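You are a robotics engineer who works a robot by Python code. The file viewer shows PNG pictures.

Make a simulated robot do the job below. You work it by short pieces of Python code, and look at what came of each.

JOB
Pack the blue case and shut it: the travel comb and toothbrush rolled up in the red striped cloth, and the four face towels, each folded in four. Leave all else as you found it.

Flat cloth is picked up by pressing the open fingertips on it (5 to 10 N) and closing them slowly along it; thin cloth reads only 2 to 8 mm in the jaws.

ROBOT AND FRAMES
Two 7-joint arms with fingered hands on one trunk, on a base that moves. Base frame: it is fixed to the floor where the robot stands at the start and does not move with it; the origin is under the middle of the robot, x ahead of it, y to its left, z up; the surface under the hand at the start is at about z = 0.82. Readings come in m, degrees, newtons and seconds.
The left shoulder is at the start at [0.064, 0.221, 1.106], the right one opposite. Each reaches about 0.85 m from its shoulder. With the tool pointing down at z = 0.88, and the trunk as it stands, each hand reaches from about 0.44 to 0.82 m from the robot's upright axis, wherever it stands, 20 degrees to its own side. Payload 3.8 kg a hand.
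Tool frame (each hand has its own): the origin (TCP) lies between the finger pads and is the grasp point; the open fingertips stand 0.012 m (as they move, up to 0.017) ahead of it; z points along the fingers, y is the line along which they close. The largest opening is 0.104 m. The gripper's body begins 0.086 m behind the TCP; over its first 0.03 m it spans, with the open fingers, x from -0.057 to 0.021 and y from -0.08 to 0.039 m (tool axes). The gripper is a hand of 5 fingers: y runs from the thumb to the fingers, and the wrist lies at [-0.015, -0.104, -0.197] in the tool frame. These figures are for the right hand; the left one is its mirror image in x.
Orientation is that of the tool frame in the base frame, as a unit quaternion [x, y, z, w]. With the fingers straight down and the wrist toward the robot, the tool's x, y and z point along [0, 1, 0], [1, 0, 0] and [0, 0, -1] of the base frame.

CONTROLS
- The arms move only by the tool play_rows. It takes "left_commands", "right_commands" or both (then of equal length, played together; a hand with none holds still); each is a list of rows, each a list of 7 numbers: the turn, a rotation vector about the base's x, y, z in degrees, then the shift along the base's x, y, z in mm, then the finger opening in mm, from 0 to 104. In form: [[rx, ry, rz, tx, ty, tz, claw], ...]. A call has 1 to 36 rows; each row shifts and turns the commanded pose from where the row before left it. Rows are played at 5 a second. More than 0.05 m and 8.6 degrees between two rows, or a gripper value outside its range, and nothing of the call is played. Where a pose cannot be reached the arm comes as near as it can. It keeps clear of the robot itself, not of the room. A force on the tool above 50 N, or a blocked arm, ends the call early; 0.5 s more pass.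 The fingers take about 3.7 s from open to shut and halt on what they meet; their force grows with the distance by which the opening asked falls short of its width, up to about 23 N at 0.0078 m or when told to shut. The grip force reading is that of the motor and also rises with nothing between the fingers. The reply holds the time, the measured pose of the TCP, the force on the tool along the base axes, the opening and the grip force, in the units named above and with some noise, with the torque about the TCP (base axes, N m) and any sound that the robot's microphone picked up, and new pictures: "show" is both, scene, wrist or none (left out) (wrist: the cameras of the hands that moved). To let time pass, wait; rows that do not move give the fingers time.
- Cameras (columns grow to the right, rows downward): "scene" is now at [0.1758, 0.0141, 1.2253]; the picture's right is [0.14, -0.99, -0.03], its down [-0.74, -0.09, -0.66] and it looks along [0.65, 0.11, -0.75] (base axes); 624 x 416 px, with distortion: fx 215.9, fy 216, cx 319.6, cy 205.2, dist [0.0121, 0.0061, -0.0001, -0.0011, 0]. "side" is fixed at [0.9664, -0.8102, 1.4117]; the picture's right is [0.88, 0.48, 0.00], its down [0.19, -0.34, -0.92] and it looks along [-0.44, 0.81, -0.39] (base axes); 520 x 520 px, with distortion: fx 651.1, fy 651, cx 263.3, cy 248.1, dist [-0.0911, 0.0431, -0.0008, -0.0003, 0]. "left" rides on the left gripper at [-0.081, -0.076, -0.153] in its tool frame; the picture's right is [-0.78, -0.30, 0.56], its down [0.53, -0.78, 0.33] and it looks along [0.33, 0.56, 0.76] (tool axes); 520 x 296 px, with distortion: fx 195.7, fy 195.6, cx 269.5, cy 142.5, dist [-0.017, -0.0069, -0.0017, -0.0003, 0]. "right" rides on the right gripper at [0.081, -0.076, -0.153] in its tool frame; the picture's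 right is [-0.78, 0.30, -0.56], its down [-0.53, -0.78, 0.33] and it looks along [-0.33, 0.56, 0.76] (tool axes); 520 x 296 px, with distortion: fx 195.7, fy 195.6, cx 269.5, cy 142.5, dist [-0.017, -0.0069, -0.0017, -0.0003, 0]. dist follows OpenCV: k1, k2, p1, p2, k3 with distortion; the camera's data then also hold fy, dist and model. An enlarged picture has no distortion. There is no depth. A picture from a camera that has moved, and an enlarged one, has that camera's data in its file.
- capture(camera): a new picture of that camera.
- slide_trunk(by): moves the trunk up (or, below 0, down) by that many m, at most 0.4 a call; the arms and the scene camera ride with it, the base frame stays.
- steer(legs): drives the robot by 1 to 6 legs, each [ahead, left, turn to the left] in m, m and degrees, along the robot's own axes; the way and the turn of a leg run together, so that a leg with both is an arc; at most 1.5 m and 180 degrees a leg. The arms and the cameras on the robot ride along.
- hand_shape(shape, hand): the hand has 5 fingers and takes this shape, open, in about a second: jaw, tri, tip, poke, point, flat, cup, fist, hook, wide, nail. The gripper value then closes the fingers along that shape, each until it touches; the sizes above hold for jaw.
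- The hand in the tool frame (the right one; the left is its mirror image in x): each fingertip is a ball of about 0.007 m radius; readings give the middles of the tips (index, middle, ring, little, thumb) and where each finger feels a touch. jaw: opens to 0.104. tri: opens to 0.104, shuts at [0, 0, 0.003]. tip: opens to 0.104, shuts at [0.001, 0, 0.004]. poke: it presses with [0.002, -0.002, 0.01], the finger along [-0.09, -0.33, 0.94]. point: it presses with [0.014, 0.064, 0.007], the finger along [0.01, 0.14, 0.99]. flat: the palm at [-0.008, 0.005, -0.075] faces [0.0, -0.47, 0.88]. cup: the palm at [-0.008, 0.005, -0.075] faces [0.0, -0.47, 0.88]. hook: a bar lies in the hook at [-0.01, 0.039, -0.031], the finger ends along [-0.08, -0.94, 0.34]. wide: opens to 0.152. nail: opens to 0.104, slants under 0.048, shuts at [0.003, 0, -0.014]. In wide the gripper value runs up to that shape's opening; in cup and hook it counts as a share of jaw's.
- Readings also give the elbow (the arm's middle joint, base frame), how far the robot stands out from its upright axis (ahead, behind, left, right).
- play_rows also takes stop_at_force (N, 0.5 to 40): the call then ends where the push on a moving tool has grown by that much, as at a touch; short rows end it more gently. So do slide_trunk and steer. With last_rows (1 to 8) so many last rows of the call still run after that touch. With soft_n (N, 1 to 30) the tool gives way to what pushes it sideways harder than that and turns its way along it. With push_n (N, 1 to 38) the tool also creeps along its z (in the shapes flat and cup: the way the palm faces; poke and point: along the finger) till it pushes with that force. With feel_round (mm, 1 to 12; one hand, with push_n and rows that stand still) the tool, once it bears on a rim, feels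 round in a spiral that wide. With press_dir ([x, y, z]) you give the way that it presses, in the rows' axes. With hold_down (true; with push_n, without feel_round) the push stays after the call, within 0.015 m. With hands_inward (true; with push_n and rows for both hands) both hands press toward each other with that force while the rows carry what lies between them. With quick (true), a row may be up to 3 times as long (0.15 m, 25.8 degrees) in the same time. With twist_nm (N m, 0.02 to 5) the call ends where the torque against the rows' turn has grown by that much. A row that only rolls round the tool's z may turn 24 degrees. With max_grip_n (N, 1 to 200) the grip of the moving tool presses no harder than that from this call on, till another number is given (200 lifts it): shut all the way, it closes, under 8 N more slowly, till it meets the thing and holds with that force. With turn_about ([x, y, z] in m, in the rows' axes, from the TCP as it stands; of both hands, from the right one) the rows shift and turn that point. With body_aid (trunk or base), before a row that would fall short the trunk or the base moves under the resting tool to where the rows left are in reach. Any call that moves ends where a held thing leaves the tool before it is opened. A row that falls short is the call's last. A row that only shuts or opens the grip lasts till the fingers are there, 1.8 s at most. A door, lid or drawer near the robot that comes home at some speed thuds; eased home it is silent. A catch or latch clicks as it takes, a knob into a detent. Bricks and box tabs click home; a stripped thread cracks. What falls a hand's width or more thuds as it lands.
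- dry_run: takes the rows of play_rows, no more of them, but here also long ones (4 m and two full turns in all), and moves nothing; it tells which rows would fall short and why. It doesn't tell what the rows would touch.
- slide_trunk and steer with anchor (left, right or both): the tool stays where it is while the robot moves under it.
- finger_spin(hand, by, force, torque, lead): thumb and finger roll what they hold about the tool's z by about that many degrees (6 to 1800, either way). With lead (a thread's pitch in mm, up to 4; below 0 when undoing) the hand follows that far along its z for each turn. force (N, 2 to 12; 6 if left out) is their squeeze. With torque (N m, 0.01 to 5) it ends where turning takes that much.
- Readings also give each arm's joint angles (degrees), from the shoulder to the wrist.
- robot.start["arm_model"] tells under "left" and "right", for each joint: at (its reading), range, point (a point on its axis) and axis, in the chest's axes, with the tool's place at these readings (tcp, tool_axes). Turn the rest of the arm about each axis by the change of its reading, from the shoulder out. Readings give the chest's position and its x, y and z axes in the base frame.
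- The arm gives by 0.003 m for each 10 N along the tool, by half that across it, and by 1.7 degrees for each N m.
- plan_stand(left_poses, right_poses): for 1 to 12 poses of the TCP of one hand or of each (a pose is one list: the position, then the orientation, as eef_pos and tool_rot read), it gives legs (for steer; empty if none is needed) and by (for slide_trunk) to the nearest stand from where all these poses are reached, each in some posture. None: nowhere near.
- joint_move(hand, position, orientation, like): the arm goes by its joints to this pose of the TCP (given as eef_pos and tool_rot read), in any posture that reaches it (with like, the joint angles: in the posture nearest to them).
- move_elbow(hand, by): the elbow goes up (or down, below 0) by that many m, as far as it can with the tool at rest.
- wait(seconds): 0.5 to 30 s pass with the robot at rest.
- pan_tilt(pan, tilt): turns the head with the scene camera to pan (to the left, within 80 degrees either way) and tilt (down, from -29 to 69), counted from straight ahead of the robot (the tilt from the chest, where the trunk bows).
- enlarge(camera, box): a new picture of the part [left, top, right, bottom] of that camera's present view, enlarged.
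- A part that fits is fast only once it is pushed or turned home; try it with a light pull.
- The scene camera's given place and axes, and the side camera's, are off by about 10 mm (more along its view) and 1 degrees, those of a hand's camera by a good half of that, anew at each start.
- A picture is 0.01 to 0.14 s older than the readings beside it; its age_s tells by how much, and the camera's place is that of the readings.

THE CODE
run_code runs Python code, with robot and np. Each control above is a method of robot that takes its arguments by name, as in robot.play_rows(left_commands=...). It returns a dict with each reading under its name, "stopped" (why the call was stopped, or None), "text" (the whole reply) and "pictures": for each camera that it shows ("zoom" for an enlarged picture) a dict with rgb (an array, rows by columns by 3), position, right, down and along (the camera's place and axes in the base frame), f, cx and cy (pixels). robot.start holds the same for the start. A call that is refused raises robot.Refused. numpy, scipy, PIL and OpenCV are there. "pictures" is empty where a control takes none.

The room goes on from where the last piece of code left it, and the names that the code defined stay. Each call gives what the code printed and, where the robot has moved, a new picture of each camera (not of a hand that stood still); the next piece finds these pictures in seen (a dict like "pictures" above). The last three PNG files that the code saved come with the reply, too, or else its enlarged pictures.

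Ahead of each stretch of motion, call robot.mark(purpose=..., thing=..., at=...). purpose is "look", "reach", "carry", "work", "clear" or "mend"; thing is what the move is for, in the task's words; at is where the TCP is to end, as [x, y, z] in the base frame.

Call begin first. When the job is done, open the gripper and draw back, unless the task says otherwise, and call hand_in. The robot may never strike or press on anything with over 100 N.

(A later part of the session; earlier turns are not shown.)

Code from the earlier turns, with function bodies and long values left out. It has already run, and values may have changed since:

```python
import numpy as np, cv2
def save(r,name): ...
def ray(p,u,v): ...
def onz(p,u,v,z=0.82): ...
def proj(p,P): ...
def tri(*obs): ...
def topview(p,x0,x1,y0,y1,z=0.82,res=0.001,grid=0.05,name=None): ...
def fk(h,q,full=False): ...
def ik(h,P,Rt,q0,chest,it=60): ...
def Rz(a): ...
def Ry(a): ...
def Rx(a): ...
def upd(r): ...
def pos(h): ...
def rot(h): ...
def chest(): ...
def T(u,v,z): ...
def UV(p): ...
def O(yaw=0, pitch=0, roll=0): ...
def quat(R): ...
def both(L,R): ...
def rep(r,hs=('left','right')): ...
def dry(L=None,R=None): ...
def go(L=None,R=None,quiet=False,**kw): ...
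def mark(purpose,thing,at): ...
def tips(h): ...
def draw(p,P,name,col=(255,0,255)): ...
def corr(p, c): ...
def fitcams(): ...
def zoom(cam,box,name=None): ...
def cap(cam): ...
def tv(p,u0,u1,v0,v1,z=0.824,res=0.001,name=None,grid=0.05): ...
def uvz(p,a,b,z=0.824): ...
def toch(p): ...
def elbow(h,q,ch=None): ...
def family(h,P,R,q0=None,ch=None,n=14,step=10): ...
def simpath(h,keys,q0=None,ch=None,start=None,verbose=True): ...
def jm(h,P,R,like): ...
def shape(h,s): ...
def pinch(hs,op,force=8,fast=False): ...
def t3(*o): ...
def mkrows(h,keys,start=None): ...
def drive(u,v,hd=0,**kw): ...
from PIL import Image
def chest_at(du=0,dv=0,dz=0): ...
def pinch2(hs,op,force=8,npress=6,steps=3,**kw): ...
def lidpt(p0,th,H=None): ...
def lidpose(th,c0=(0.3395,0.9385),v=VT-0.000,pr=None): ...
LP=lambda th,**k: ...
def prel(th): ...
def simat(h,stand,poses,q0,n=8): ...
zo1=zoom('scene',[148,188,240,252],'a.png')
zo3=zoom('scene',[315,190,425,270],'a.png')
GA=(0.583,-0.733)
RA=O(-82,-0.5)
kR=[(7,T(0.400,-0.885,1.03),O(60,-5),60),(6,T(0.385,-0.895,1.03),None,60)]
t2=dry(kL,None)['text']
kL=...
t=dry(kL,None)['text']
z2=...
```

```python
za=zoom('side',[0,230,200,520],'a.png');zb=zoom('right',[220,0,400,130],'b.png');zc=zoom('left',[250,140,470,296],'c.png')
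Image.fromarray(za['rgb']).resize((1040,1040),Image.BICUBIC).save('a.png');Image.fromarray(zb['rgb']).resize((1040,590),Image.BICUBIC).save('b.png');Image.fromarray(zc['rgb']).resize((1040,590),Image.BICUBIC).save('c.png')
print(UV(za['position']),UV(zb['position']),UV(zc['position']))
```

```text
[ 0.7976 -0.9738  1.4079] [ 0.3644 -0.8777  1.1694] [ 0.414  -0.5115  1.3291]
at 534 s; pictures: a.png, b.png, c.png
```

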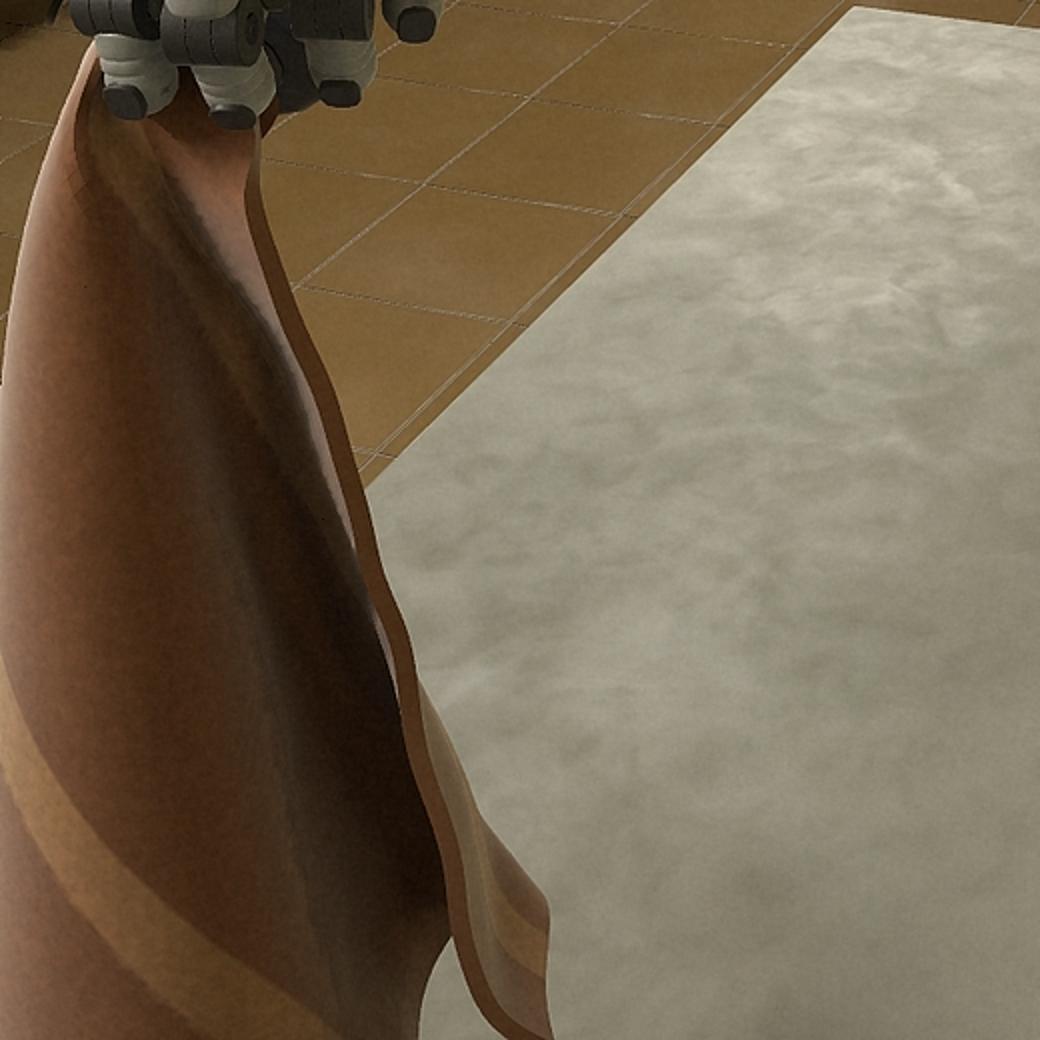

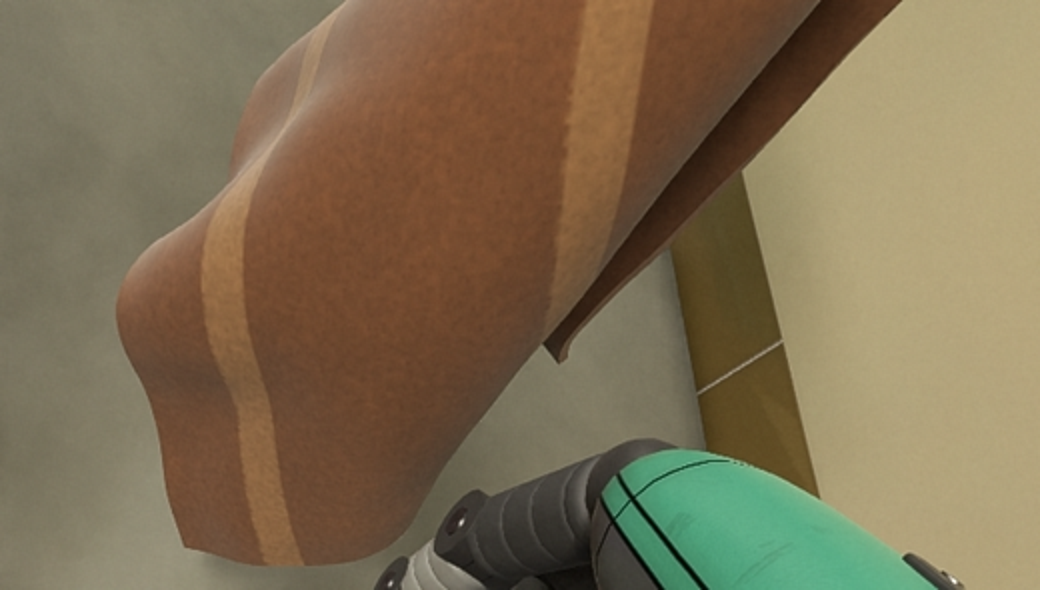

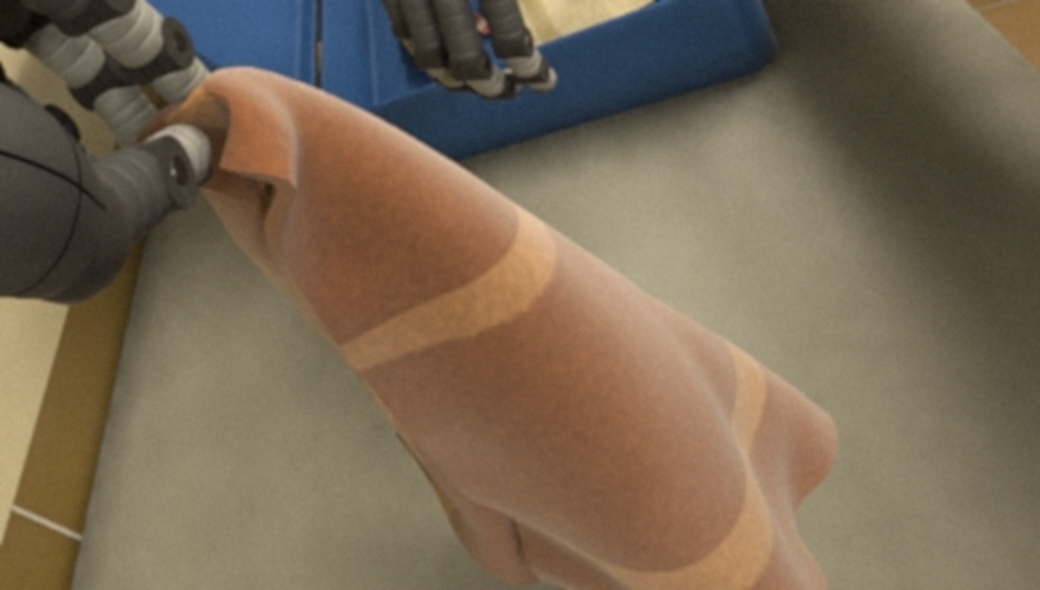

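```python
def ray(p,x,y):
    d=np.array(p['along'])+np.array(p['right'])*(x-p['cx'])/p['f']+np.array(p['down'])*(y-p['cy'])/p['f']
    return np.array(p['position']),d/np.linalg.norm(d)
def curve_match(p1,pts1,p2,poly2):
    out=[]
    P2=np.array(poly2,float);dense=np.concatenate([np.linspace(P2[i],P2[i+1],40) for i in range(len(P2)-1)])
    for a in pts1:
        best=min(((t3((p1,*a),(p2,*b)),tuple(b)) for b in dense),key=lambda x:x[0][1][0])
        print(a,best[0],np.round(best[1]))
polyR=[(561/2,362/2),(572/2,335/2),(620/2,285/2),(675/2,235/2),(742/2,170/2),(820/2,85/2),(903/2,0)]
curve_match(za,[(505/2,1030/2),(470/2,975/2),(452/2,880/2),(425/2,780/2),(405/2,680/2),(380/2,590/2)],zb,polyR)
print(t3((za,535/2,1050/2),(zb,561/2,362/2)))
for zz in(0.96,0.97,0.98):print(zz,uvz(za,549/2,905/2,zz),uvz(za,548/2,975/2,zz),uvz(za,455/2,935/2,zz))
print('C',t3((zb,186/2,547/2),(z2,650/2,697/2)))
```

```text
(252.5, 515.0) (array([ 0.5777, -0.643 ,  1.0045]), [0.0, 0.0]) [283. 174.]
(235.0, 487.5) (array([ 0.5714, -0.6445,  1.0206]), [0.0001, 0.0001]) [295. 159.]
(226.0, 440.0) (array([ 0.5688, -0.6432,  1.0459]), [0.0001, 0.0001]) [321. 132.]
(212.5, 390.0) (array([ 0.5655, -0.6436,  1.0729]), [0.0, 0.0]) [354. 102.]
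(202.5, 340.0) (array([ 0.5625, -0.6419,  1.0975]), [0.0, 0.0]) [388.  66.]
(190.0, 295.0) (array([ 0.5587, -0.6411,  1.119 ]), [0.0001, 0.0001]) [422.  31.]
(array([ 0.5833, -0.6407,  0.997 ]), [0.0007, 0.0007])
0.96 [ 0.544  -0.5651  0.96  ] [ 0.5552 -0.5871  0.96  ] [ 0.5254 -0.5821  0.96  ]
0.97 [ 0.5496 -0.5742  0.97  ] [ 0.5606 -0.5957  0.97  ] [ 0.5315 -0.5909  0.97  ]
0.98 [ 0.5553 -0.5833  0.98  ] [ 0.566  -0.6043  0.98  ] [ 0.5376 -0.5996  0.98  ]
C (array([ 0.4836, -0.7036,  0.886 ]), [0.0022, 0.0022])
at 534 s; pictures: none, as the robot has not moved
```

```python
RB=O(26,0,78);PB=T(0.570,-0.626,1.022)
kR=[(7,T(0.560,-0.790,1.03),O(45,0,42),48),(6,PB-RB[:,2]*0.048,RB,40)]
t=dry(None,kR+[(3,PB,None,None)])['text'];print(t[:300]);q=simpath('right',kR)
if t.startswith('every row'):
    r=go(None,kR)
    za=zoom('side',[0,380,200,520],'a.png');zb=zoom('right',[150,40,390,260],'b.png');zc=zoom('scene',[280,130,420,240],'c.png')
    Image.fromarray(za['rgb']).resize((1040,1040),Image.BICUBIC).save('a.png');Image.fromarray(zb['rgb']).resize((1040,590),Image.BICUBIC).save('b.png');Image.fromarray(zc['rgb']).save('c.png')
```

```text
every row is in reach
right fingertips at the last pose, as now bent (base frame): [[0.704, -0.482, 1.027], [0.706, -0.485, 1.011], [0.711, -0.49, 0.995], [0.722, -0.501, 0.984], [0.645, -0.529, 1.022]]
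every row is in reach
right fingertips at the last pose, as now bent (base frame): [[0.704, -0.482, 1.027], [0.706, -0.485, 1.011], [0.711, -0.49, 0.995], [0.722, -0.501, 0.984], [0.645, -0.529, 1.022]]
right max err 0.0000 lowest elbow 1.037 [ 41.  16. -21.  66. 102. -69.   6.] [ 0.2584 -0.943   1.0368]
t 539.5 stopped: None
  right uvz [ 0.5913 -0.6685  1.0319] ypr [26.3  0.3 78.2] F [0.3, -0.2, -0.1] open 0.04 grip 0.0 q [41.3, 15.6, -19.8, 65.4, 100.8, -70.0, 5.9]
   > right joints allow a turn about the tool's z of: [100.0, -40.0]
at 540 s; pictures: scene, right, side, a.png, b.png, c.png
```

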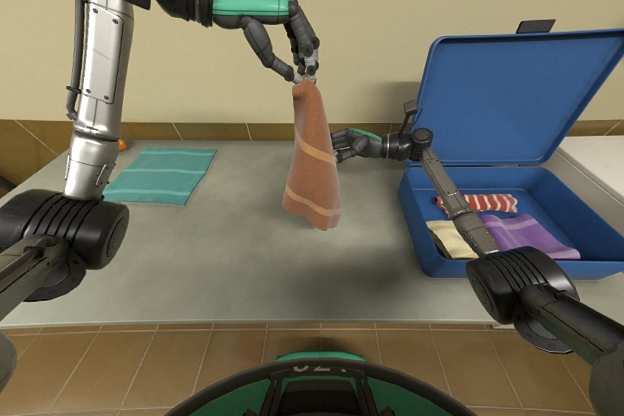

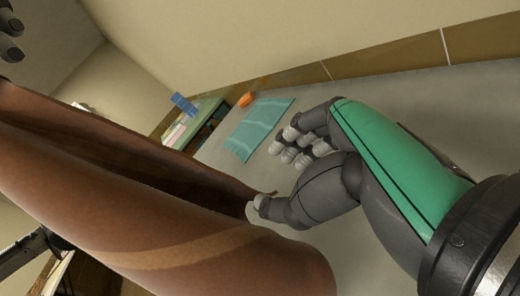

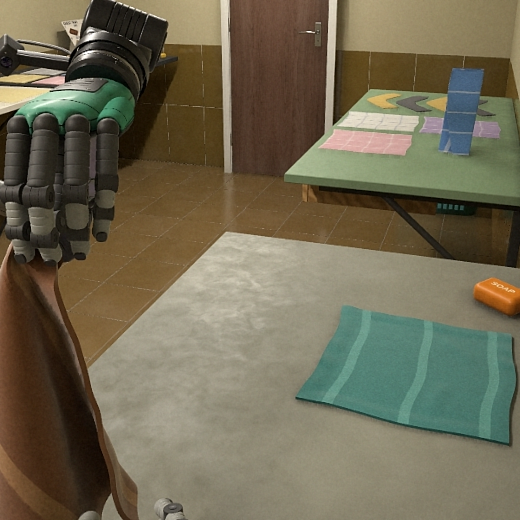

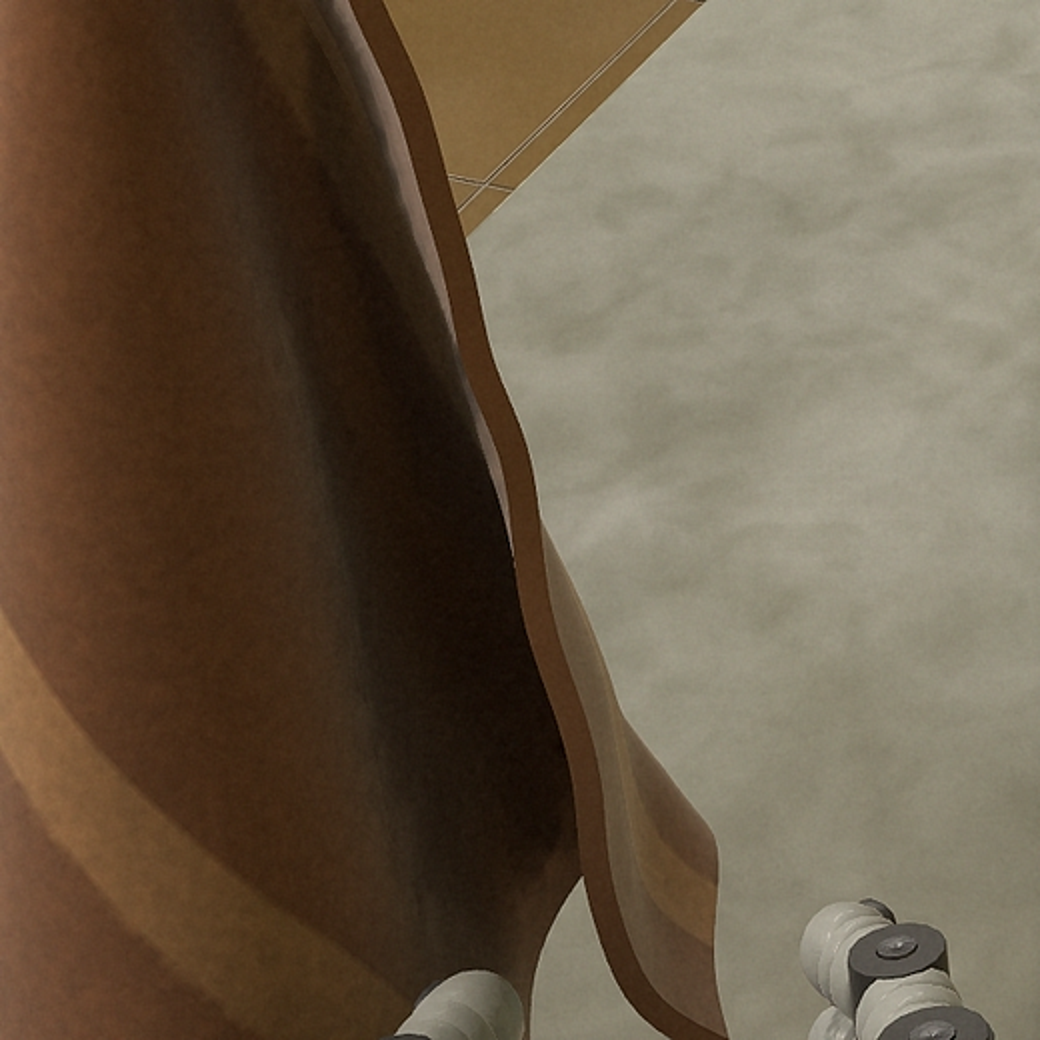

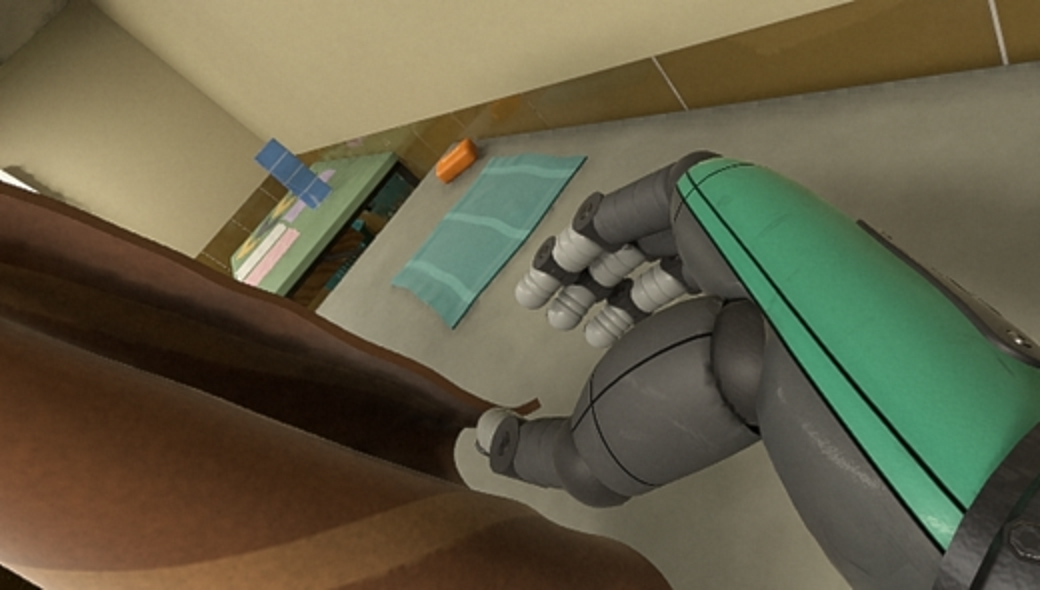

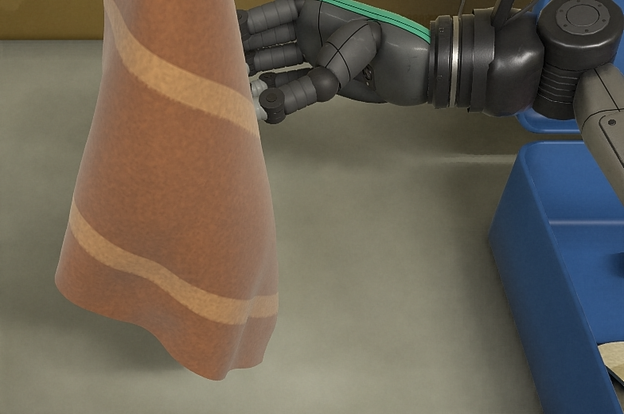

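```python
PB=T(0.569,-0.623,1.020)
r=go(None,[(4,PB,None,38),(2,None,None,0),(2,None,None,0)])
za=zoom('side',[0,380,200,520],'a.png');zb=zoom('right',[180,100,360,260],'b.png')
```

```text
t 542.8 stopped: None
  right uvz [ 0.5685 -0.6233  1.02  ] ypr [26.3  0.2 78.1] F [0.3, -0.1, -0.2] open 0.0086 grip 23.4 q [37.1, 14.0, -23.4, 71.8, 98.8, -64.1, 8.3]
   > left_mean force: [-0.19, -0.44, -0.6]
   > right_mean force: [0.24, -0.21, 0.0]
   > right joints allow a turn about the tool's z of: [110.0, -50.0]
at 543 s; pictures: scene, right, side, a.png, b.png
```

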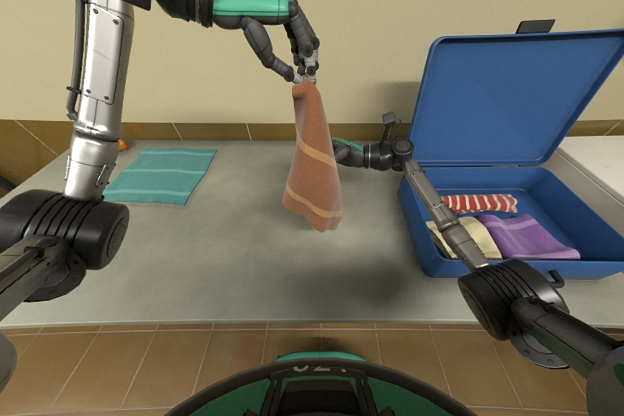

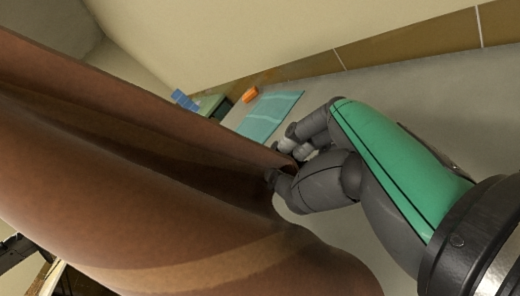

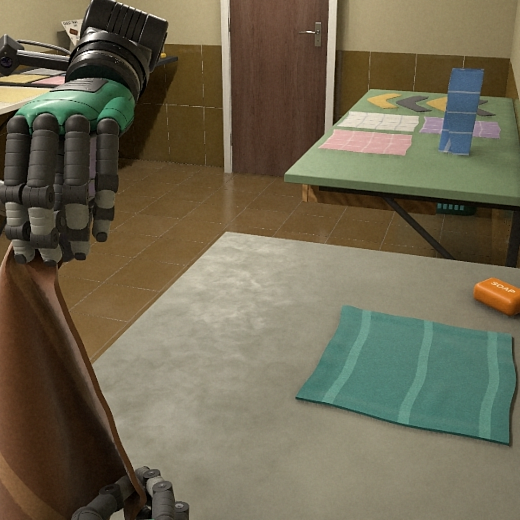

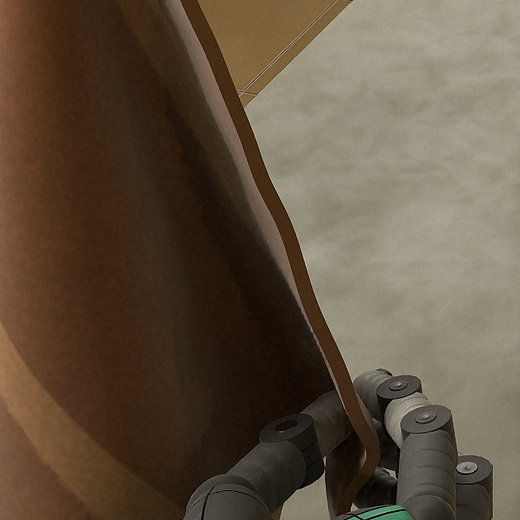

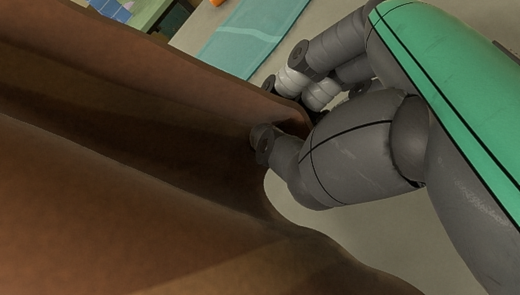

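```python
vL,vR=-0.552,-0.764
def OL(roll,pitch=-12,yaw=-88): return O(yaw,pitch,roll)
print((np.array([[1,0,0],[0,1,0],[0,0,1]])@np.array([UV(OL(35)[:,i]) for i in range(3)])).round(2))
sL=[(7,T(0.590,-0.590,1.200),OL(15,-22,-82),None),(8,T(0.675,vL,1.140),OL(35),None)]
sR=[(7,T(0.615,-0.715,1.065),O(14,-3,44),None),(8,T(0.675,vR,1.140),O(0,-5,0),None)]
dL=[(4,T(0.660,vL,1.098),OL(38),None),(7,T(0.570,vL,1.010),OL(42,-8),None),(7,T(0.465,vL,0.915),OL(45,-5),None),(3,T(0.420,vL,0.878),OL(45,-5),None)]
dR=[(4,T(0.660,vR,1.098),O(0,-7,0),None),(7,T(0.570,vR,1.006),O(0,-14,0),None),(7,T(0.465,vR,0.903),O(0,-21,0),None),(3,T(0.420,vR,0.860),O(0,-24,0),None)]
t=dry(sL+dL,sR+dR)['text'];print(t[:600]);simpath('left',sL);simpath('right',sR);simpath('left',sL+dL);simpath('right',sR+dR)
a=np.cumsum(np.array(mkrows('left',sL))[:,3:6],0)/1000+pos('left');b=np.cumsum(np.array(mkrows('right',sR))[:,3:6],0)/1000+pos('right');print(np.linalg.norm(a-b,axis=1).round(3))
```

```text
[[ 0.81  0.15  0.56]
 [ 0.03 -0.98  0.21]
 [ 0.58 -0.15 -0.8 ]]
every row is in reach
left fingertips at the last pose, as now bent (base frame): [[0.516, -0.476, 0.869], [0.53, -0.472, 0.883], [0.535, -0.46, 0.898], [0.537, -0.46, 0.917], [0.514, -0.46, 0.876]]
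right fingertips at the last pose, as now bent (base frame): [[0.564, -0.666, 0.86], [0.564, -0.682, 0.861], [0.563, -0.698, 0.861], [0.563, -0.714, 0.873], [0.555, -0.672, 0.86]]
every row is in reach
left fingertips at the last pose, as now bent (base frame): [[0.516, -0.476, 0.869], [0.53, -0.472, 0.883], [0.535, -0.46, 0.898], [0.537, -0.46, 0.917], [0.514, -0.46, 0.876]]
right fingertips at the last pose, as now bent (base frame): [[0.564, -0.666, 0.86], [0.564, -0.682, 0.861], [0.563, -0.698, 0.861], [0.563, -0.714, 0.873], [0.555, -0.672, 0.86]]
left max err 0.0003 lowest elbow 1.119 [ 61.  25. -28.  81.  74. -71. -67.] [ 0.3032 -0.3164  1.1199]
right max err 0.0000 lowest elbow 1.025 [ 76.  25. -51.  82.  39. -87.  40.] [ 0.3305 -0.9723  1.1819]
left max err 0.0003 lowest elbow 1.029 [-10.  47. -25. 130.  38. -32. -61.] [ 0.0392 -0.2233  1.0347]
right max err 0.0001 lowest elbow 1.025 [ 24.  52. -74. 130. -28. -73.  88.] [ 0.1402 -1.0854  1.0578]
[0.207 0.199 0.193 0.189 0.187 0.186 0.186 0.185 0.184 0.184 0.187 0.192 0.198 0.205 0.212]
at 545 s; pictures: scene, right, side
```

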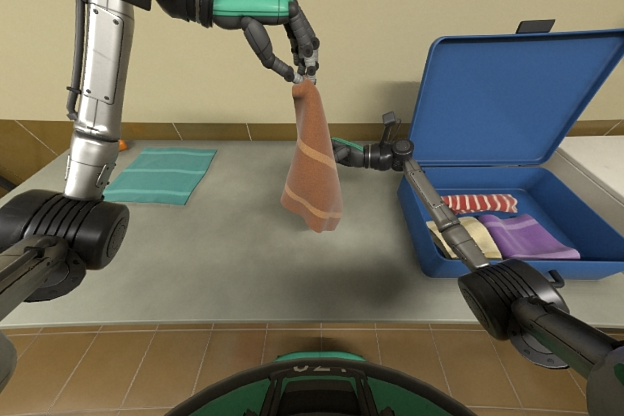

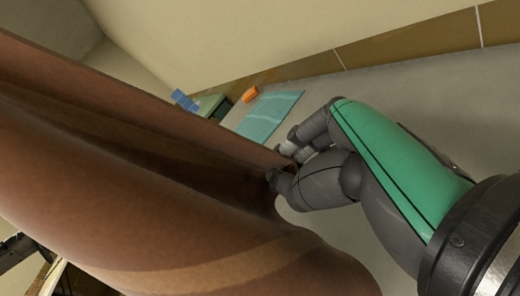

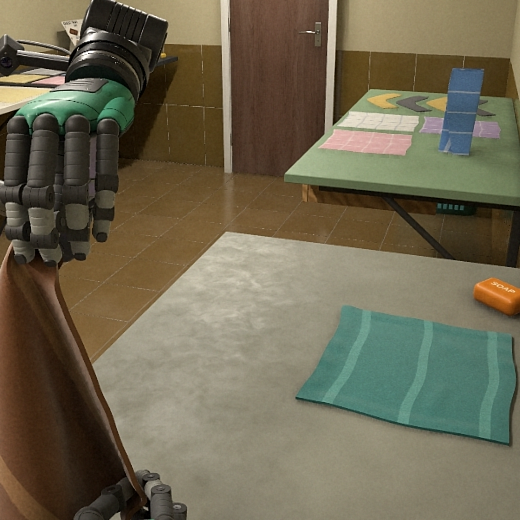

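```python
sL=[(7,T(0.590,-0.585,1.210),OL(15,-22,-82),None),(8,T(0.675,vL,1.142),OL(35),None)]
sR=[(7,T(0.615,-0.722,1.075),O(14,-3,44),None),(8,T(0.675,vR,1.142),O(0,-5,0),None)]
r=go(sL,sR)
zc=zoom('scene',[220,60,420,200],'c.png');Image.fromarray(zc['rgb']).resize((1248,828),Image.BICUBIC).save('c.png')
```

```text
t 548.7 stopped: None
  left uvz [ 0.6749 -0.5534  1.1413] ypr [-88.3 -11.8  34.9] F [0.3, -3.6, 0.2] open 0.0026 grip 23.2 q [60.9, 25.2, -28.1, 81.2, 73.5, -71.2, -67.4]
  right uvz [ 0.6751 -0.7627  1.1424] ypr [ 0.2 -5.6  0. ] F [-0.5, 3.5, -0.3] open 0.0026 grip 23.0 q [75.7, 24.3, -49.3, 82.5, 37.9, -87.1, 39.1]
   > left joints allow a turn about the tool's z of: [120.0, -200.0]
   > right joints allow a turn about the tool's z of: [90.0, -90.0]
at 549 s; pictures: scene, right, left, side, c.png
```

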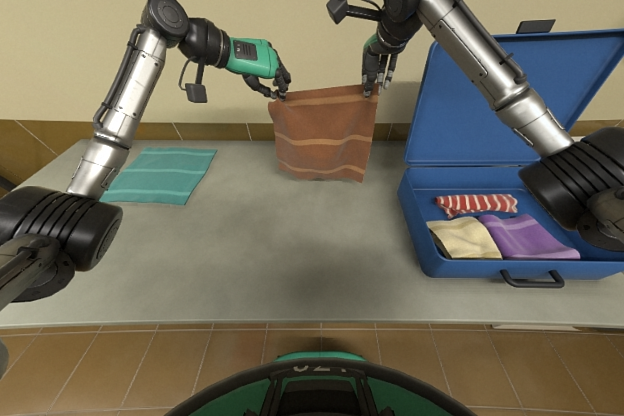

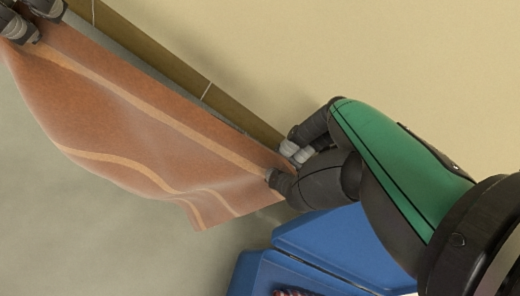

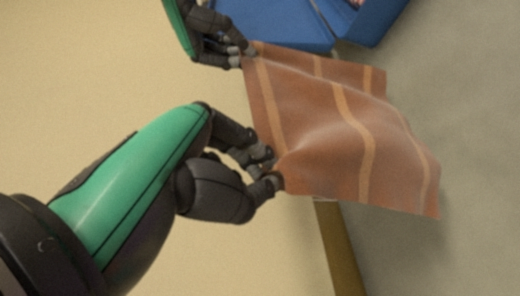

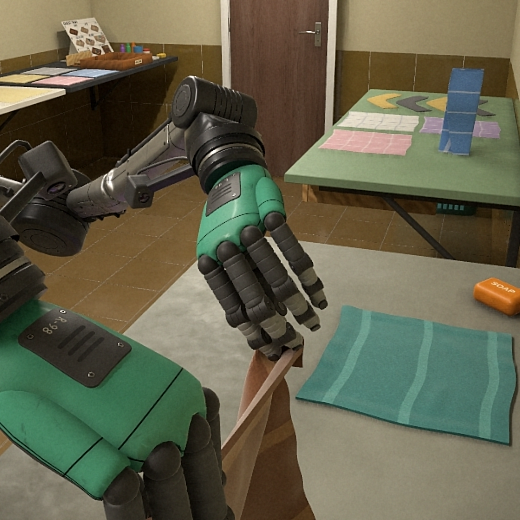

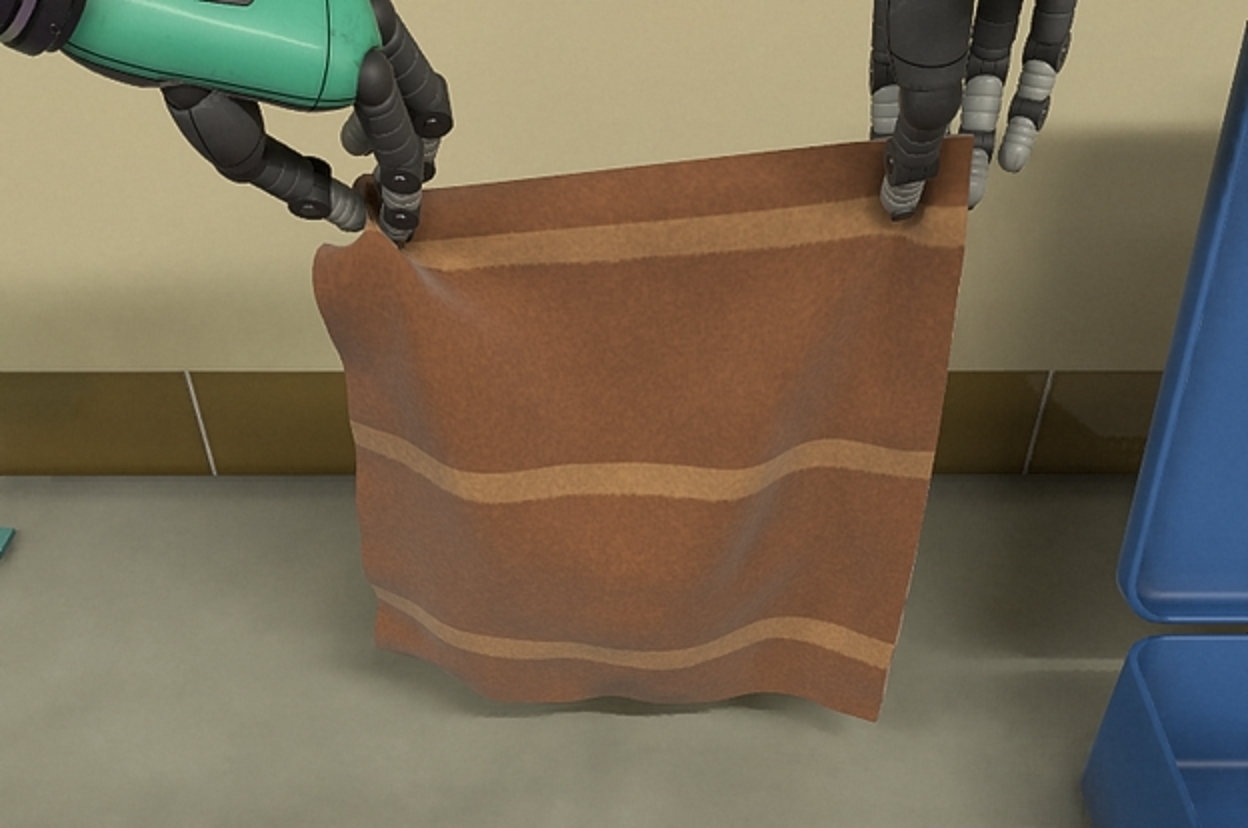

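```python
vL,vR=-0.555,-0.762
dL=[(4,T(0.658,vL,1.102),OL(38),None),(7,T(0.565,vL,1.014),OL(42,-8),None),(7,T(0.458,vL,0.917),OL(48,-5),None),(4,T(0.402,vL,0.872),OL(50,-5),None)]
dR=[(4,T(0.660,vR,1.092),O(0,-7,0),None),(7,T(0.570,vR,1.002),O(0,-14,0),None),(7,T(0.468,vR,0.900),O(0,-22,0),None),(4,T(0.418,vR,0.852),O(0,-27,0),None)]
t=dry(dL,dR)['text'];print(t[:200])
if t.startswith('every row'):
    r=go(dL,dR)
    zc=zoom('scene',[220,160,420,293],'c.png');za=zoom('left',[180,60,420,260],'a.png')
```

```text
every row is in reach
left fingertips at the last pose, as now bent (base frame): [[0.5, -0.481, 0.864], [0.512, -0.477, 0.879], [0.517, -0.465, 0.895], [0.516, -0.465, 0.913], [0.498, -0.464, 0.87]]
right fingertips at the last pose, as now bent (base frame): [[0.563, -0.666, 0.852], [0.563, -0.682, 0.852], [0.56, -0.697, 0.853], [0.56, -0.714, 0.864], [0.552, -0.67, 0.851]]
every row is in reach
left fingertips at the last pose, as now bent (base frame): [[0.5, -0.481, 0.864], [0.512, -0.477, 0.879], [0.517, -0.465, 0.895], [0.516, -0.465, 0.913], [0.498, -0.464, 0.87]]

t 556.6 stopped: None
  left uvz [ 0.4026 -0.5542  0.8734] ypr [-88.   -4.9  50.3] F [0.4, -1.4, 0.0] open 0.0026 grip 22.3 q [-18.2, 45.9, -24.1, 131.5, 29.1, -25.8, -61.2]
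  right uvz [ 0.4169 -0.7628  0.8512] ypr [ -0.2 -26.9   0.1] F [-0.4, 1.2, -0.1] open 0.0026 grip 22.4 q [20.7, 51.5, -73.9, 127.7, -34.8, -72.3, 90.3]
   > left joints allow a turn about the tool's z of: [210.0, -70.0]
   > right joints allow a turn about the tool's z of: [110.0, -110.0]
at 557 s; pictures: scene, right, left, side, c.png, a.png
```

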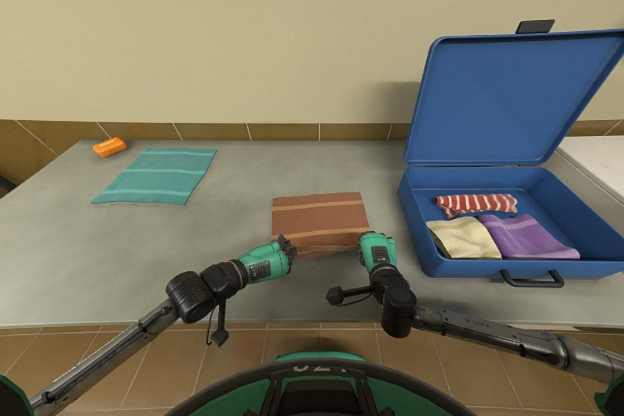

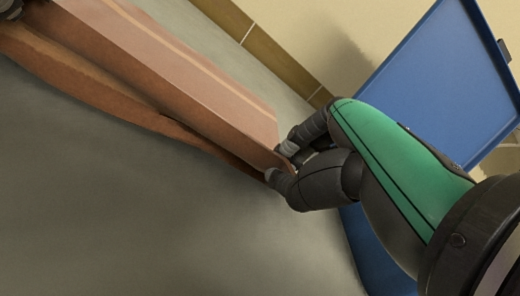

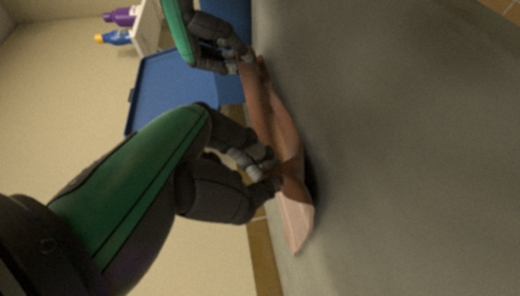

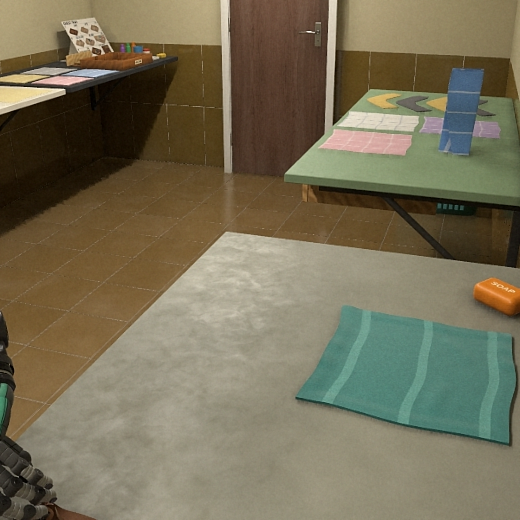

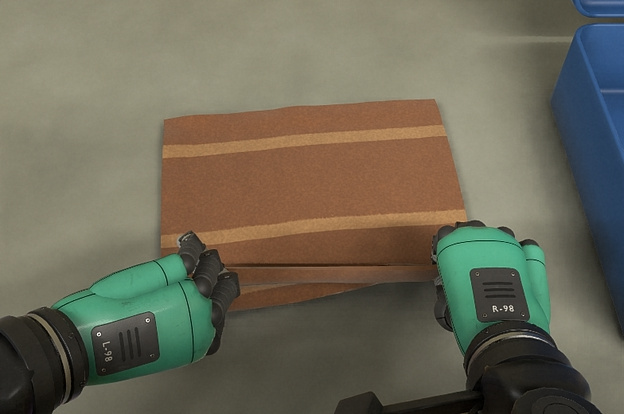

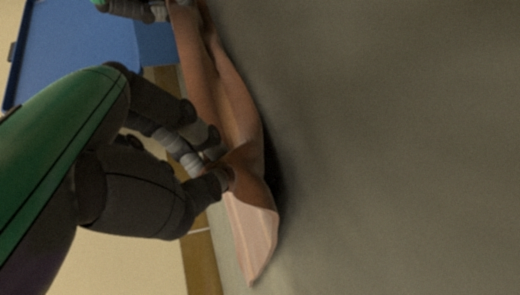

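```python
mark('clear','orange face towel',T(0.42,-0.77,0.92))
kL=[(1,None,None,20),(3,T(0.378,-0.545,0.885),OL(46,-5),36),(4,T(0.385,-0.525,0.920),O(-62,-8,28),50)]
kR=[(4,T(0.406,vR,0.848),O(0,-27,0),0),(1,None,None,22),(3,T(0.378,vR-0.004,0.868),O(0,-18,0),36)]
t=dry(kL,kR)['text'];print(t[:200])
if t.startswith('every row'):
    r=go(kL,kR)
    zc=zoom('scene',[220,160,420,293],'c.png');za=zoom('right',[20,0,360,260],'a.png')
```

```text
every row is in reach
left fingertips at the last pose, as now bent (base frame): [[0.48, -0.456, 0.912], [0.492, -0.444, 0.922], [0.496, -0.428, 0.933], [0.501, -0.424, 0.95], [0.472, -0.441, 0.917]]
right fingertips at the last pose, as now bent (base frame): [[0.525, -0.677, 0.867], [0.525, -0.692, 0.868], [0.523, -0.708, 0.869], [0.524, -0.724, 0.881], [0.514, -0.681, 0.868]]
every row is in reach
left fingertips at the last pose, as now bent (base frame): [[0.48, -0.456, 0.912], [0.492, -0.444, 0.922], [0.496, -0.428, 0.933], [0.501, -0.424, 0.95], [0.472, -0.441, 0.917]]
t 558.7 stopped: None
  left uvz [ 0.3861 -0.5253  0.9183] ypr [-62.   -8.4  28.2] F [-0.1, 0.3, 0.2] open 0.0477 grip 0.1 q [-21.6, 32.2, -11.8, 143.9, 23.7, -56.4, -35.5]
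  right uvz [ 0.3786 -0.7663  0.8683] ypr [ -0.2 -18.   -0. ] F [0.4, -0.4, 0.0] open 0.0333 grip 0.0 q [21.4, 55.3, -73.1, 137.2, -22.9, -77.9, 84.9]
   > left joints allow a turn about the tool's z of: [260.0, 0.0]
   > right joints allow a turn about the tool's z of: [80.0, -310.0]
at 559 s; pictures: scene, right, left, side, c.png, a.png
```

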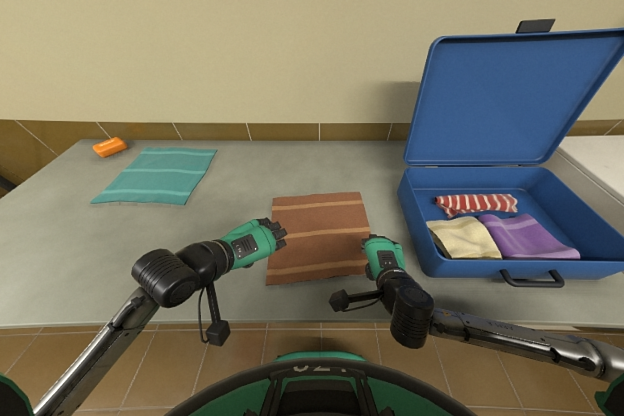

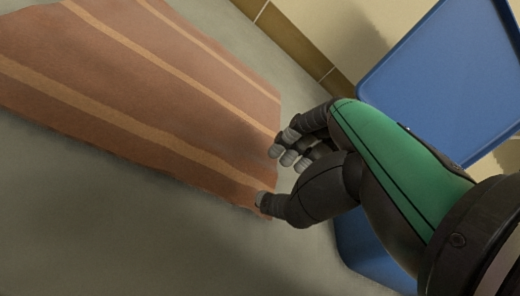

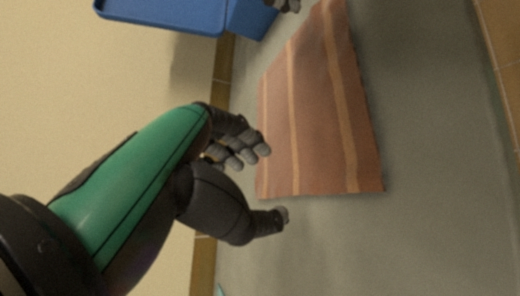

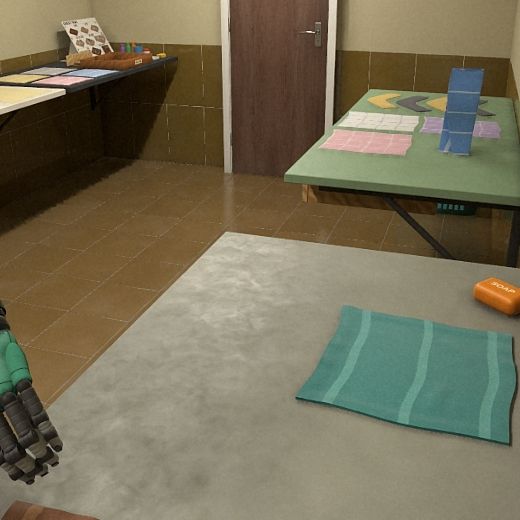

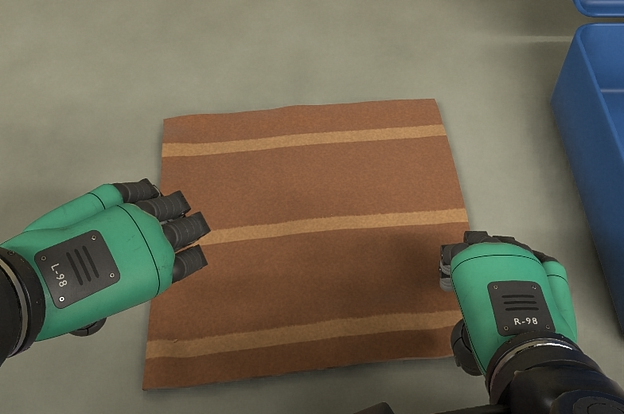

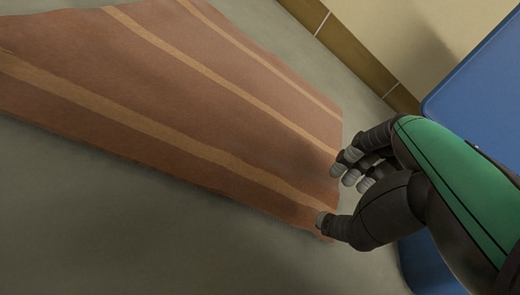

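```python
c1=uvz(zc,164,119,0.826);c2=uvz(zc,434,99,0.826);c3=uvz(zc,143,388,0.826);c4=uvz(za,335,242,0.826);print(c1,c2,c3,c4,uvz(za,341,107,0.826),uvz(zc,450,355,0.826),uvz(zc,468,216,0.826))
p=cap('scene');tv(p,0.30,0.70,-0.88,-0.45,z=0.826,res=0.0005,name='a.png')
```

```text
[ 0.6315 -0.499   0.826 ] [ 0.6578 -0.7923  0.826 ] [ 0.3425 -0.5204  0.826 ] [ 0.3677 -0.8078  0.826 ] [ 0.6645 -0.7901  0.826 ] [ 0.367 -0.768  0.826] [ 0.5033 -0.8048  0.826 ]
at 559 s; pictures: a.png
```

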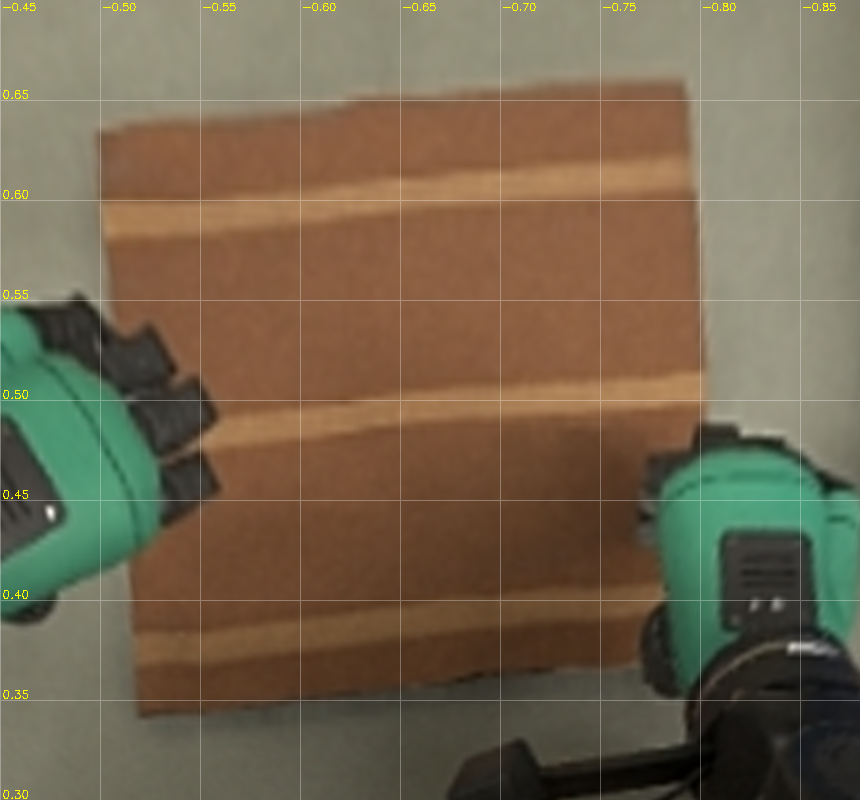

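```python
mark('work','orange face towel (first fold)',T(0.5115,-0.773,0.835))
kL=[(6,T(0.455,-0.532,0.905),O(-22,-4,10),54),(4,T(0.488,-0.539,0.864),O(3,-0.5),54),(3,T(0.490,-0.539,0.838),None,54)]
kR=[(6,T(0.460,-0.772,0.895),O(4,-6),54),(4,T(0.509,-0.773,0.864),O(7,-0.5),54),(3,T(0.5115,-0.773,0.838),None,54)]
t=dry(kL,kR)['text'];print(t[:200]);simpath('left',kL);simpath('right',kR)
if t.startswith('every row'):
    r=go(kL,kR)
    r=pinch2(('left','right'),54,8,npress=4,steps=4)
    zc=zoom('scene',[240,160,400,267],'c.png');za=zoom('right',[20,0,360,260],'a.png')
```

```text
every row is in reach
left fingertips at the last pose, as now bent (base frame): [[0.613, -0.436, 0.835], [0.609, -0.419, 0.835], [0.606, -0.402, 0.839], [0.605, -0.387, 0.851], [0.549, -0.444, 0.836]]
right fingertips at the last pose, as now bent (base frame): [[0.669, -0.65, 0.834], [0.674, -0.666, 0.834], [0.68, -0.682, 0.838], [0.686, -0.696, 0.85], [0.622, -0.672, 0.835]]
every row is in reach
left fingertips at the last pose, as now bent (base frame): [[0.613, -0.436, 0.835], [0.609, -0.419, 0.835], [0.606, -0.402, 0.839], [0.605, -0.387, 0.851], [0.549, -0.444, 0.836
left max err 0.0020 lowest elbow 0.949 [ -1.  -7. -13. 112. -16. -73.  13.] [ 0.0701 -0.4693  0.9517]
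right max err 0.0003 lowest elbow 1.068 [ 40.  45. -64. 109.  21. -64.  57.] [ 0.2072 -1.0593  1.0698]
t 561.8 stopped: None
  left uvz [ 0.489  -0.5386  0.8387] ypr [ 3.1 -0.2 -0.1] F [-0.4, -0.3, 0.3] open 0.0531 grip 0.1 q [5.5, 12.5, -25.0, 112.4, -6.4, -76.8, 31.5]
  right uvz [ 0.5108 -0.773   0.8382] ypr [ 7.2 -0.2 -0. ] F [0.1, -0.2, 0.1] open 0.0531 grip 0.1 q [40.2, 45.2, -64.5, 108.8, 21.7, -63.9, 57.1]
   > left joints allow a turn about the tool's z of: [220.0, -60.0]
   > right joints allow a turn about the tool's z of: [80.0, -200.0]
t 563.0 stopped: None
  left uvz [ 0.4886 -0.5386  0.8352] ypr [ 3.2 -0.6 -0.1] F [-0.2, -0.2, 7.8] open 0.0538 grip 0.1 q [5.3, 12.5, -25.1, 111.8, -6.7, -75.9, 31.7]
  right uvz [ 0.5112 -0.7728  0.8337] ypr [ 7.  -0.3  0.1] F [-0.2, -0.9, 7.9] open 0.0538 grip 0.0 q [39.9, 44.8, -64.6, 107.8, 21.1, -63.1, 57.2]
   > left_mean force: [-0.17, -0.16, 5.05]
   > right_mean force: [-0.01, -0.53, 4.64]
   > left joints allow a turn about the tool's z of: [220.0, -60.0]
   > right joints allow a turn about the tool's z of: [80.0, -200.0]
t 565.7 stopped: None
  left uvz [ 0.4888 -0.5397  0.8344] ypr [ 3.1 -0.9 -0.3] F [1.5, -1.4, 8.7] open 0.0093 grip 23.0 q [5.0, 12.5, -25.1, 111.8, -6.9, -75.3, 31.9]
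  right uvz [ 0.5123 -0.7722  0.8326] ypr [ 7.  -0.7  0.2] F [0.5, 0.7, 9.6] open 0.0099 grip 23.1 q [39.6, 44.7, -64.6, 107.6, 20.6, -62.6, 57.5]
   > left_mean force: [0.79, 0.08, 7.43]
   > right_mean force: [1.28, -0.25, 7.45]
   > left joints allow a turn about the tool's z of: [220.0, -60.0]
   > right joints allow a turn about the tool's z of: [80.0, -200.0]
at 566 s; pictures: scene, right, left, side, c.png, a.png
```

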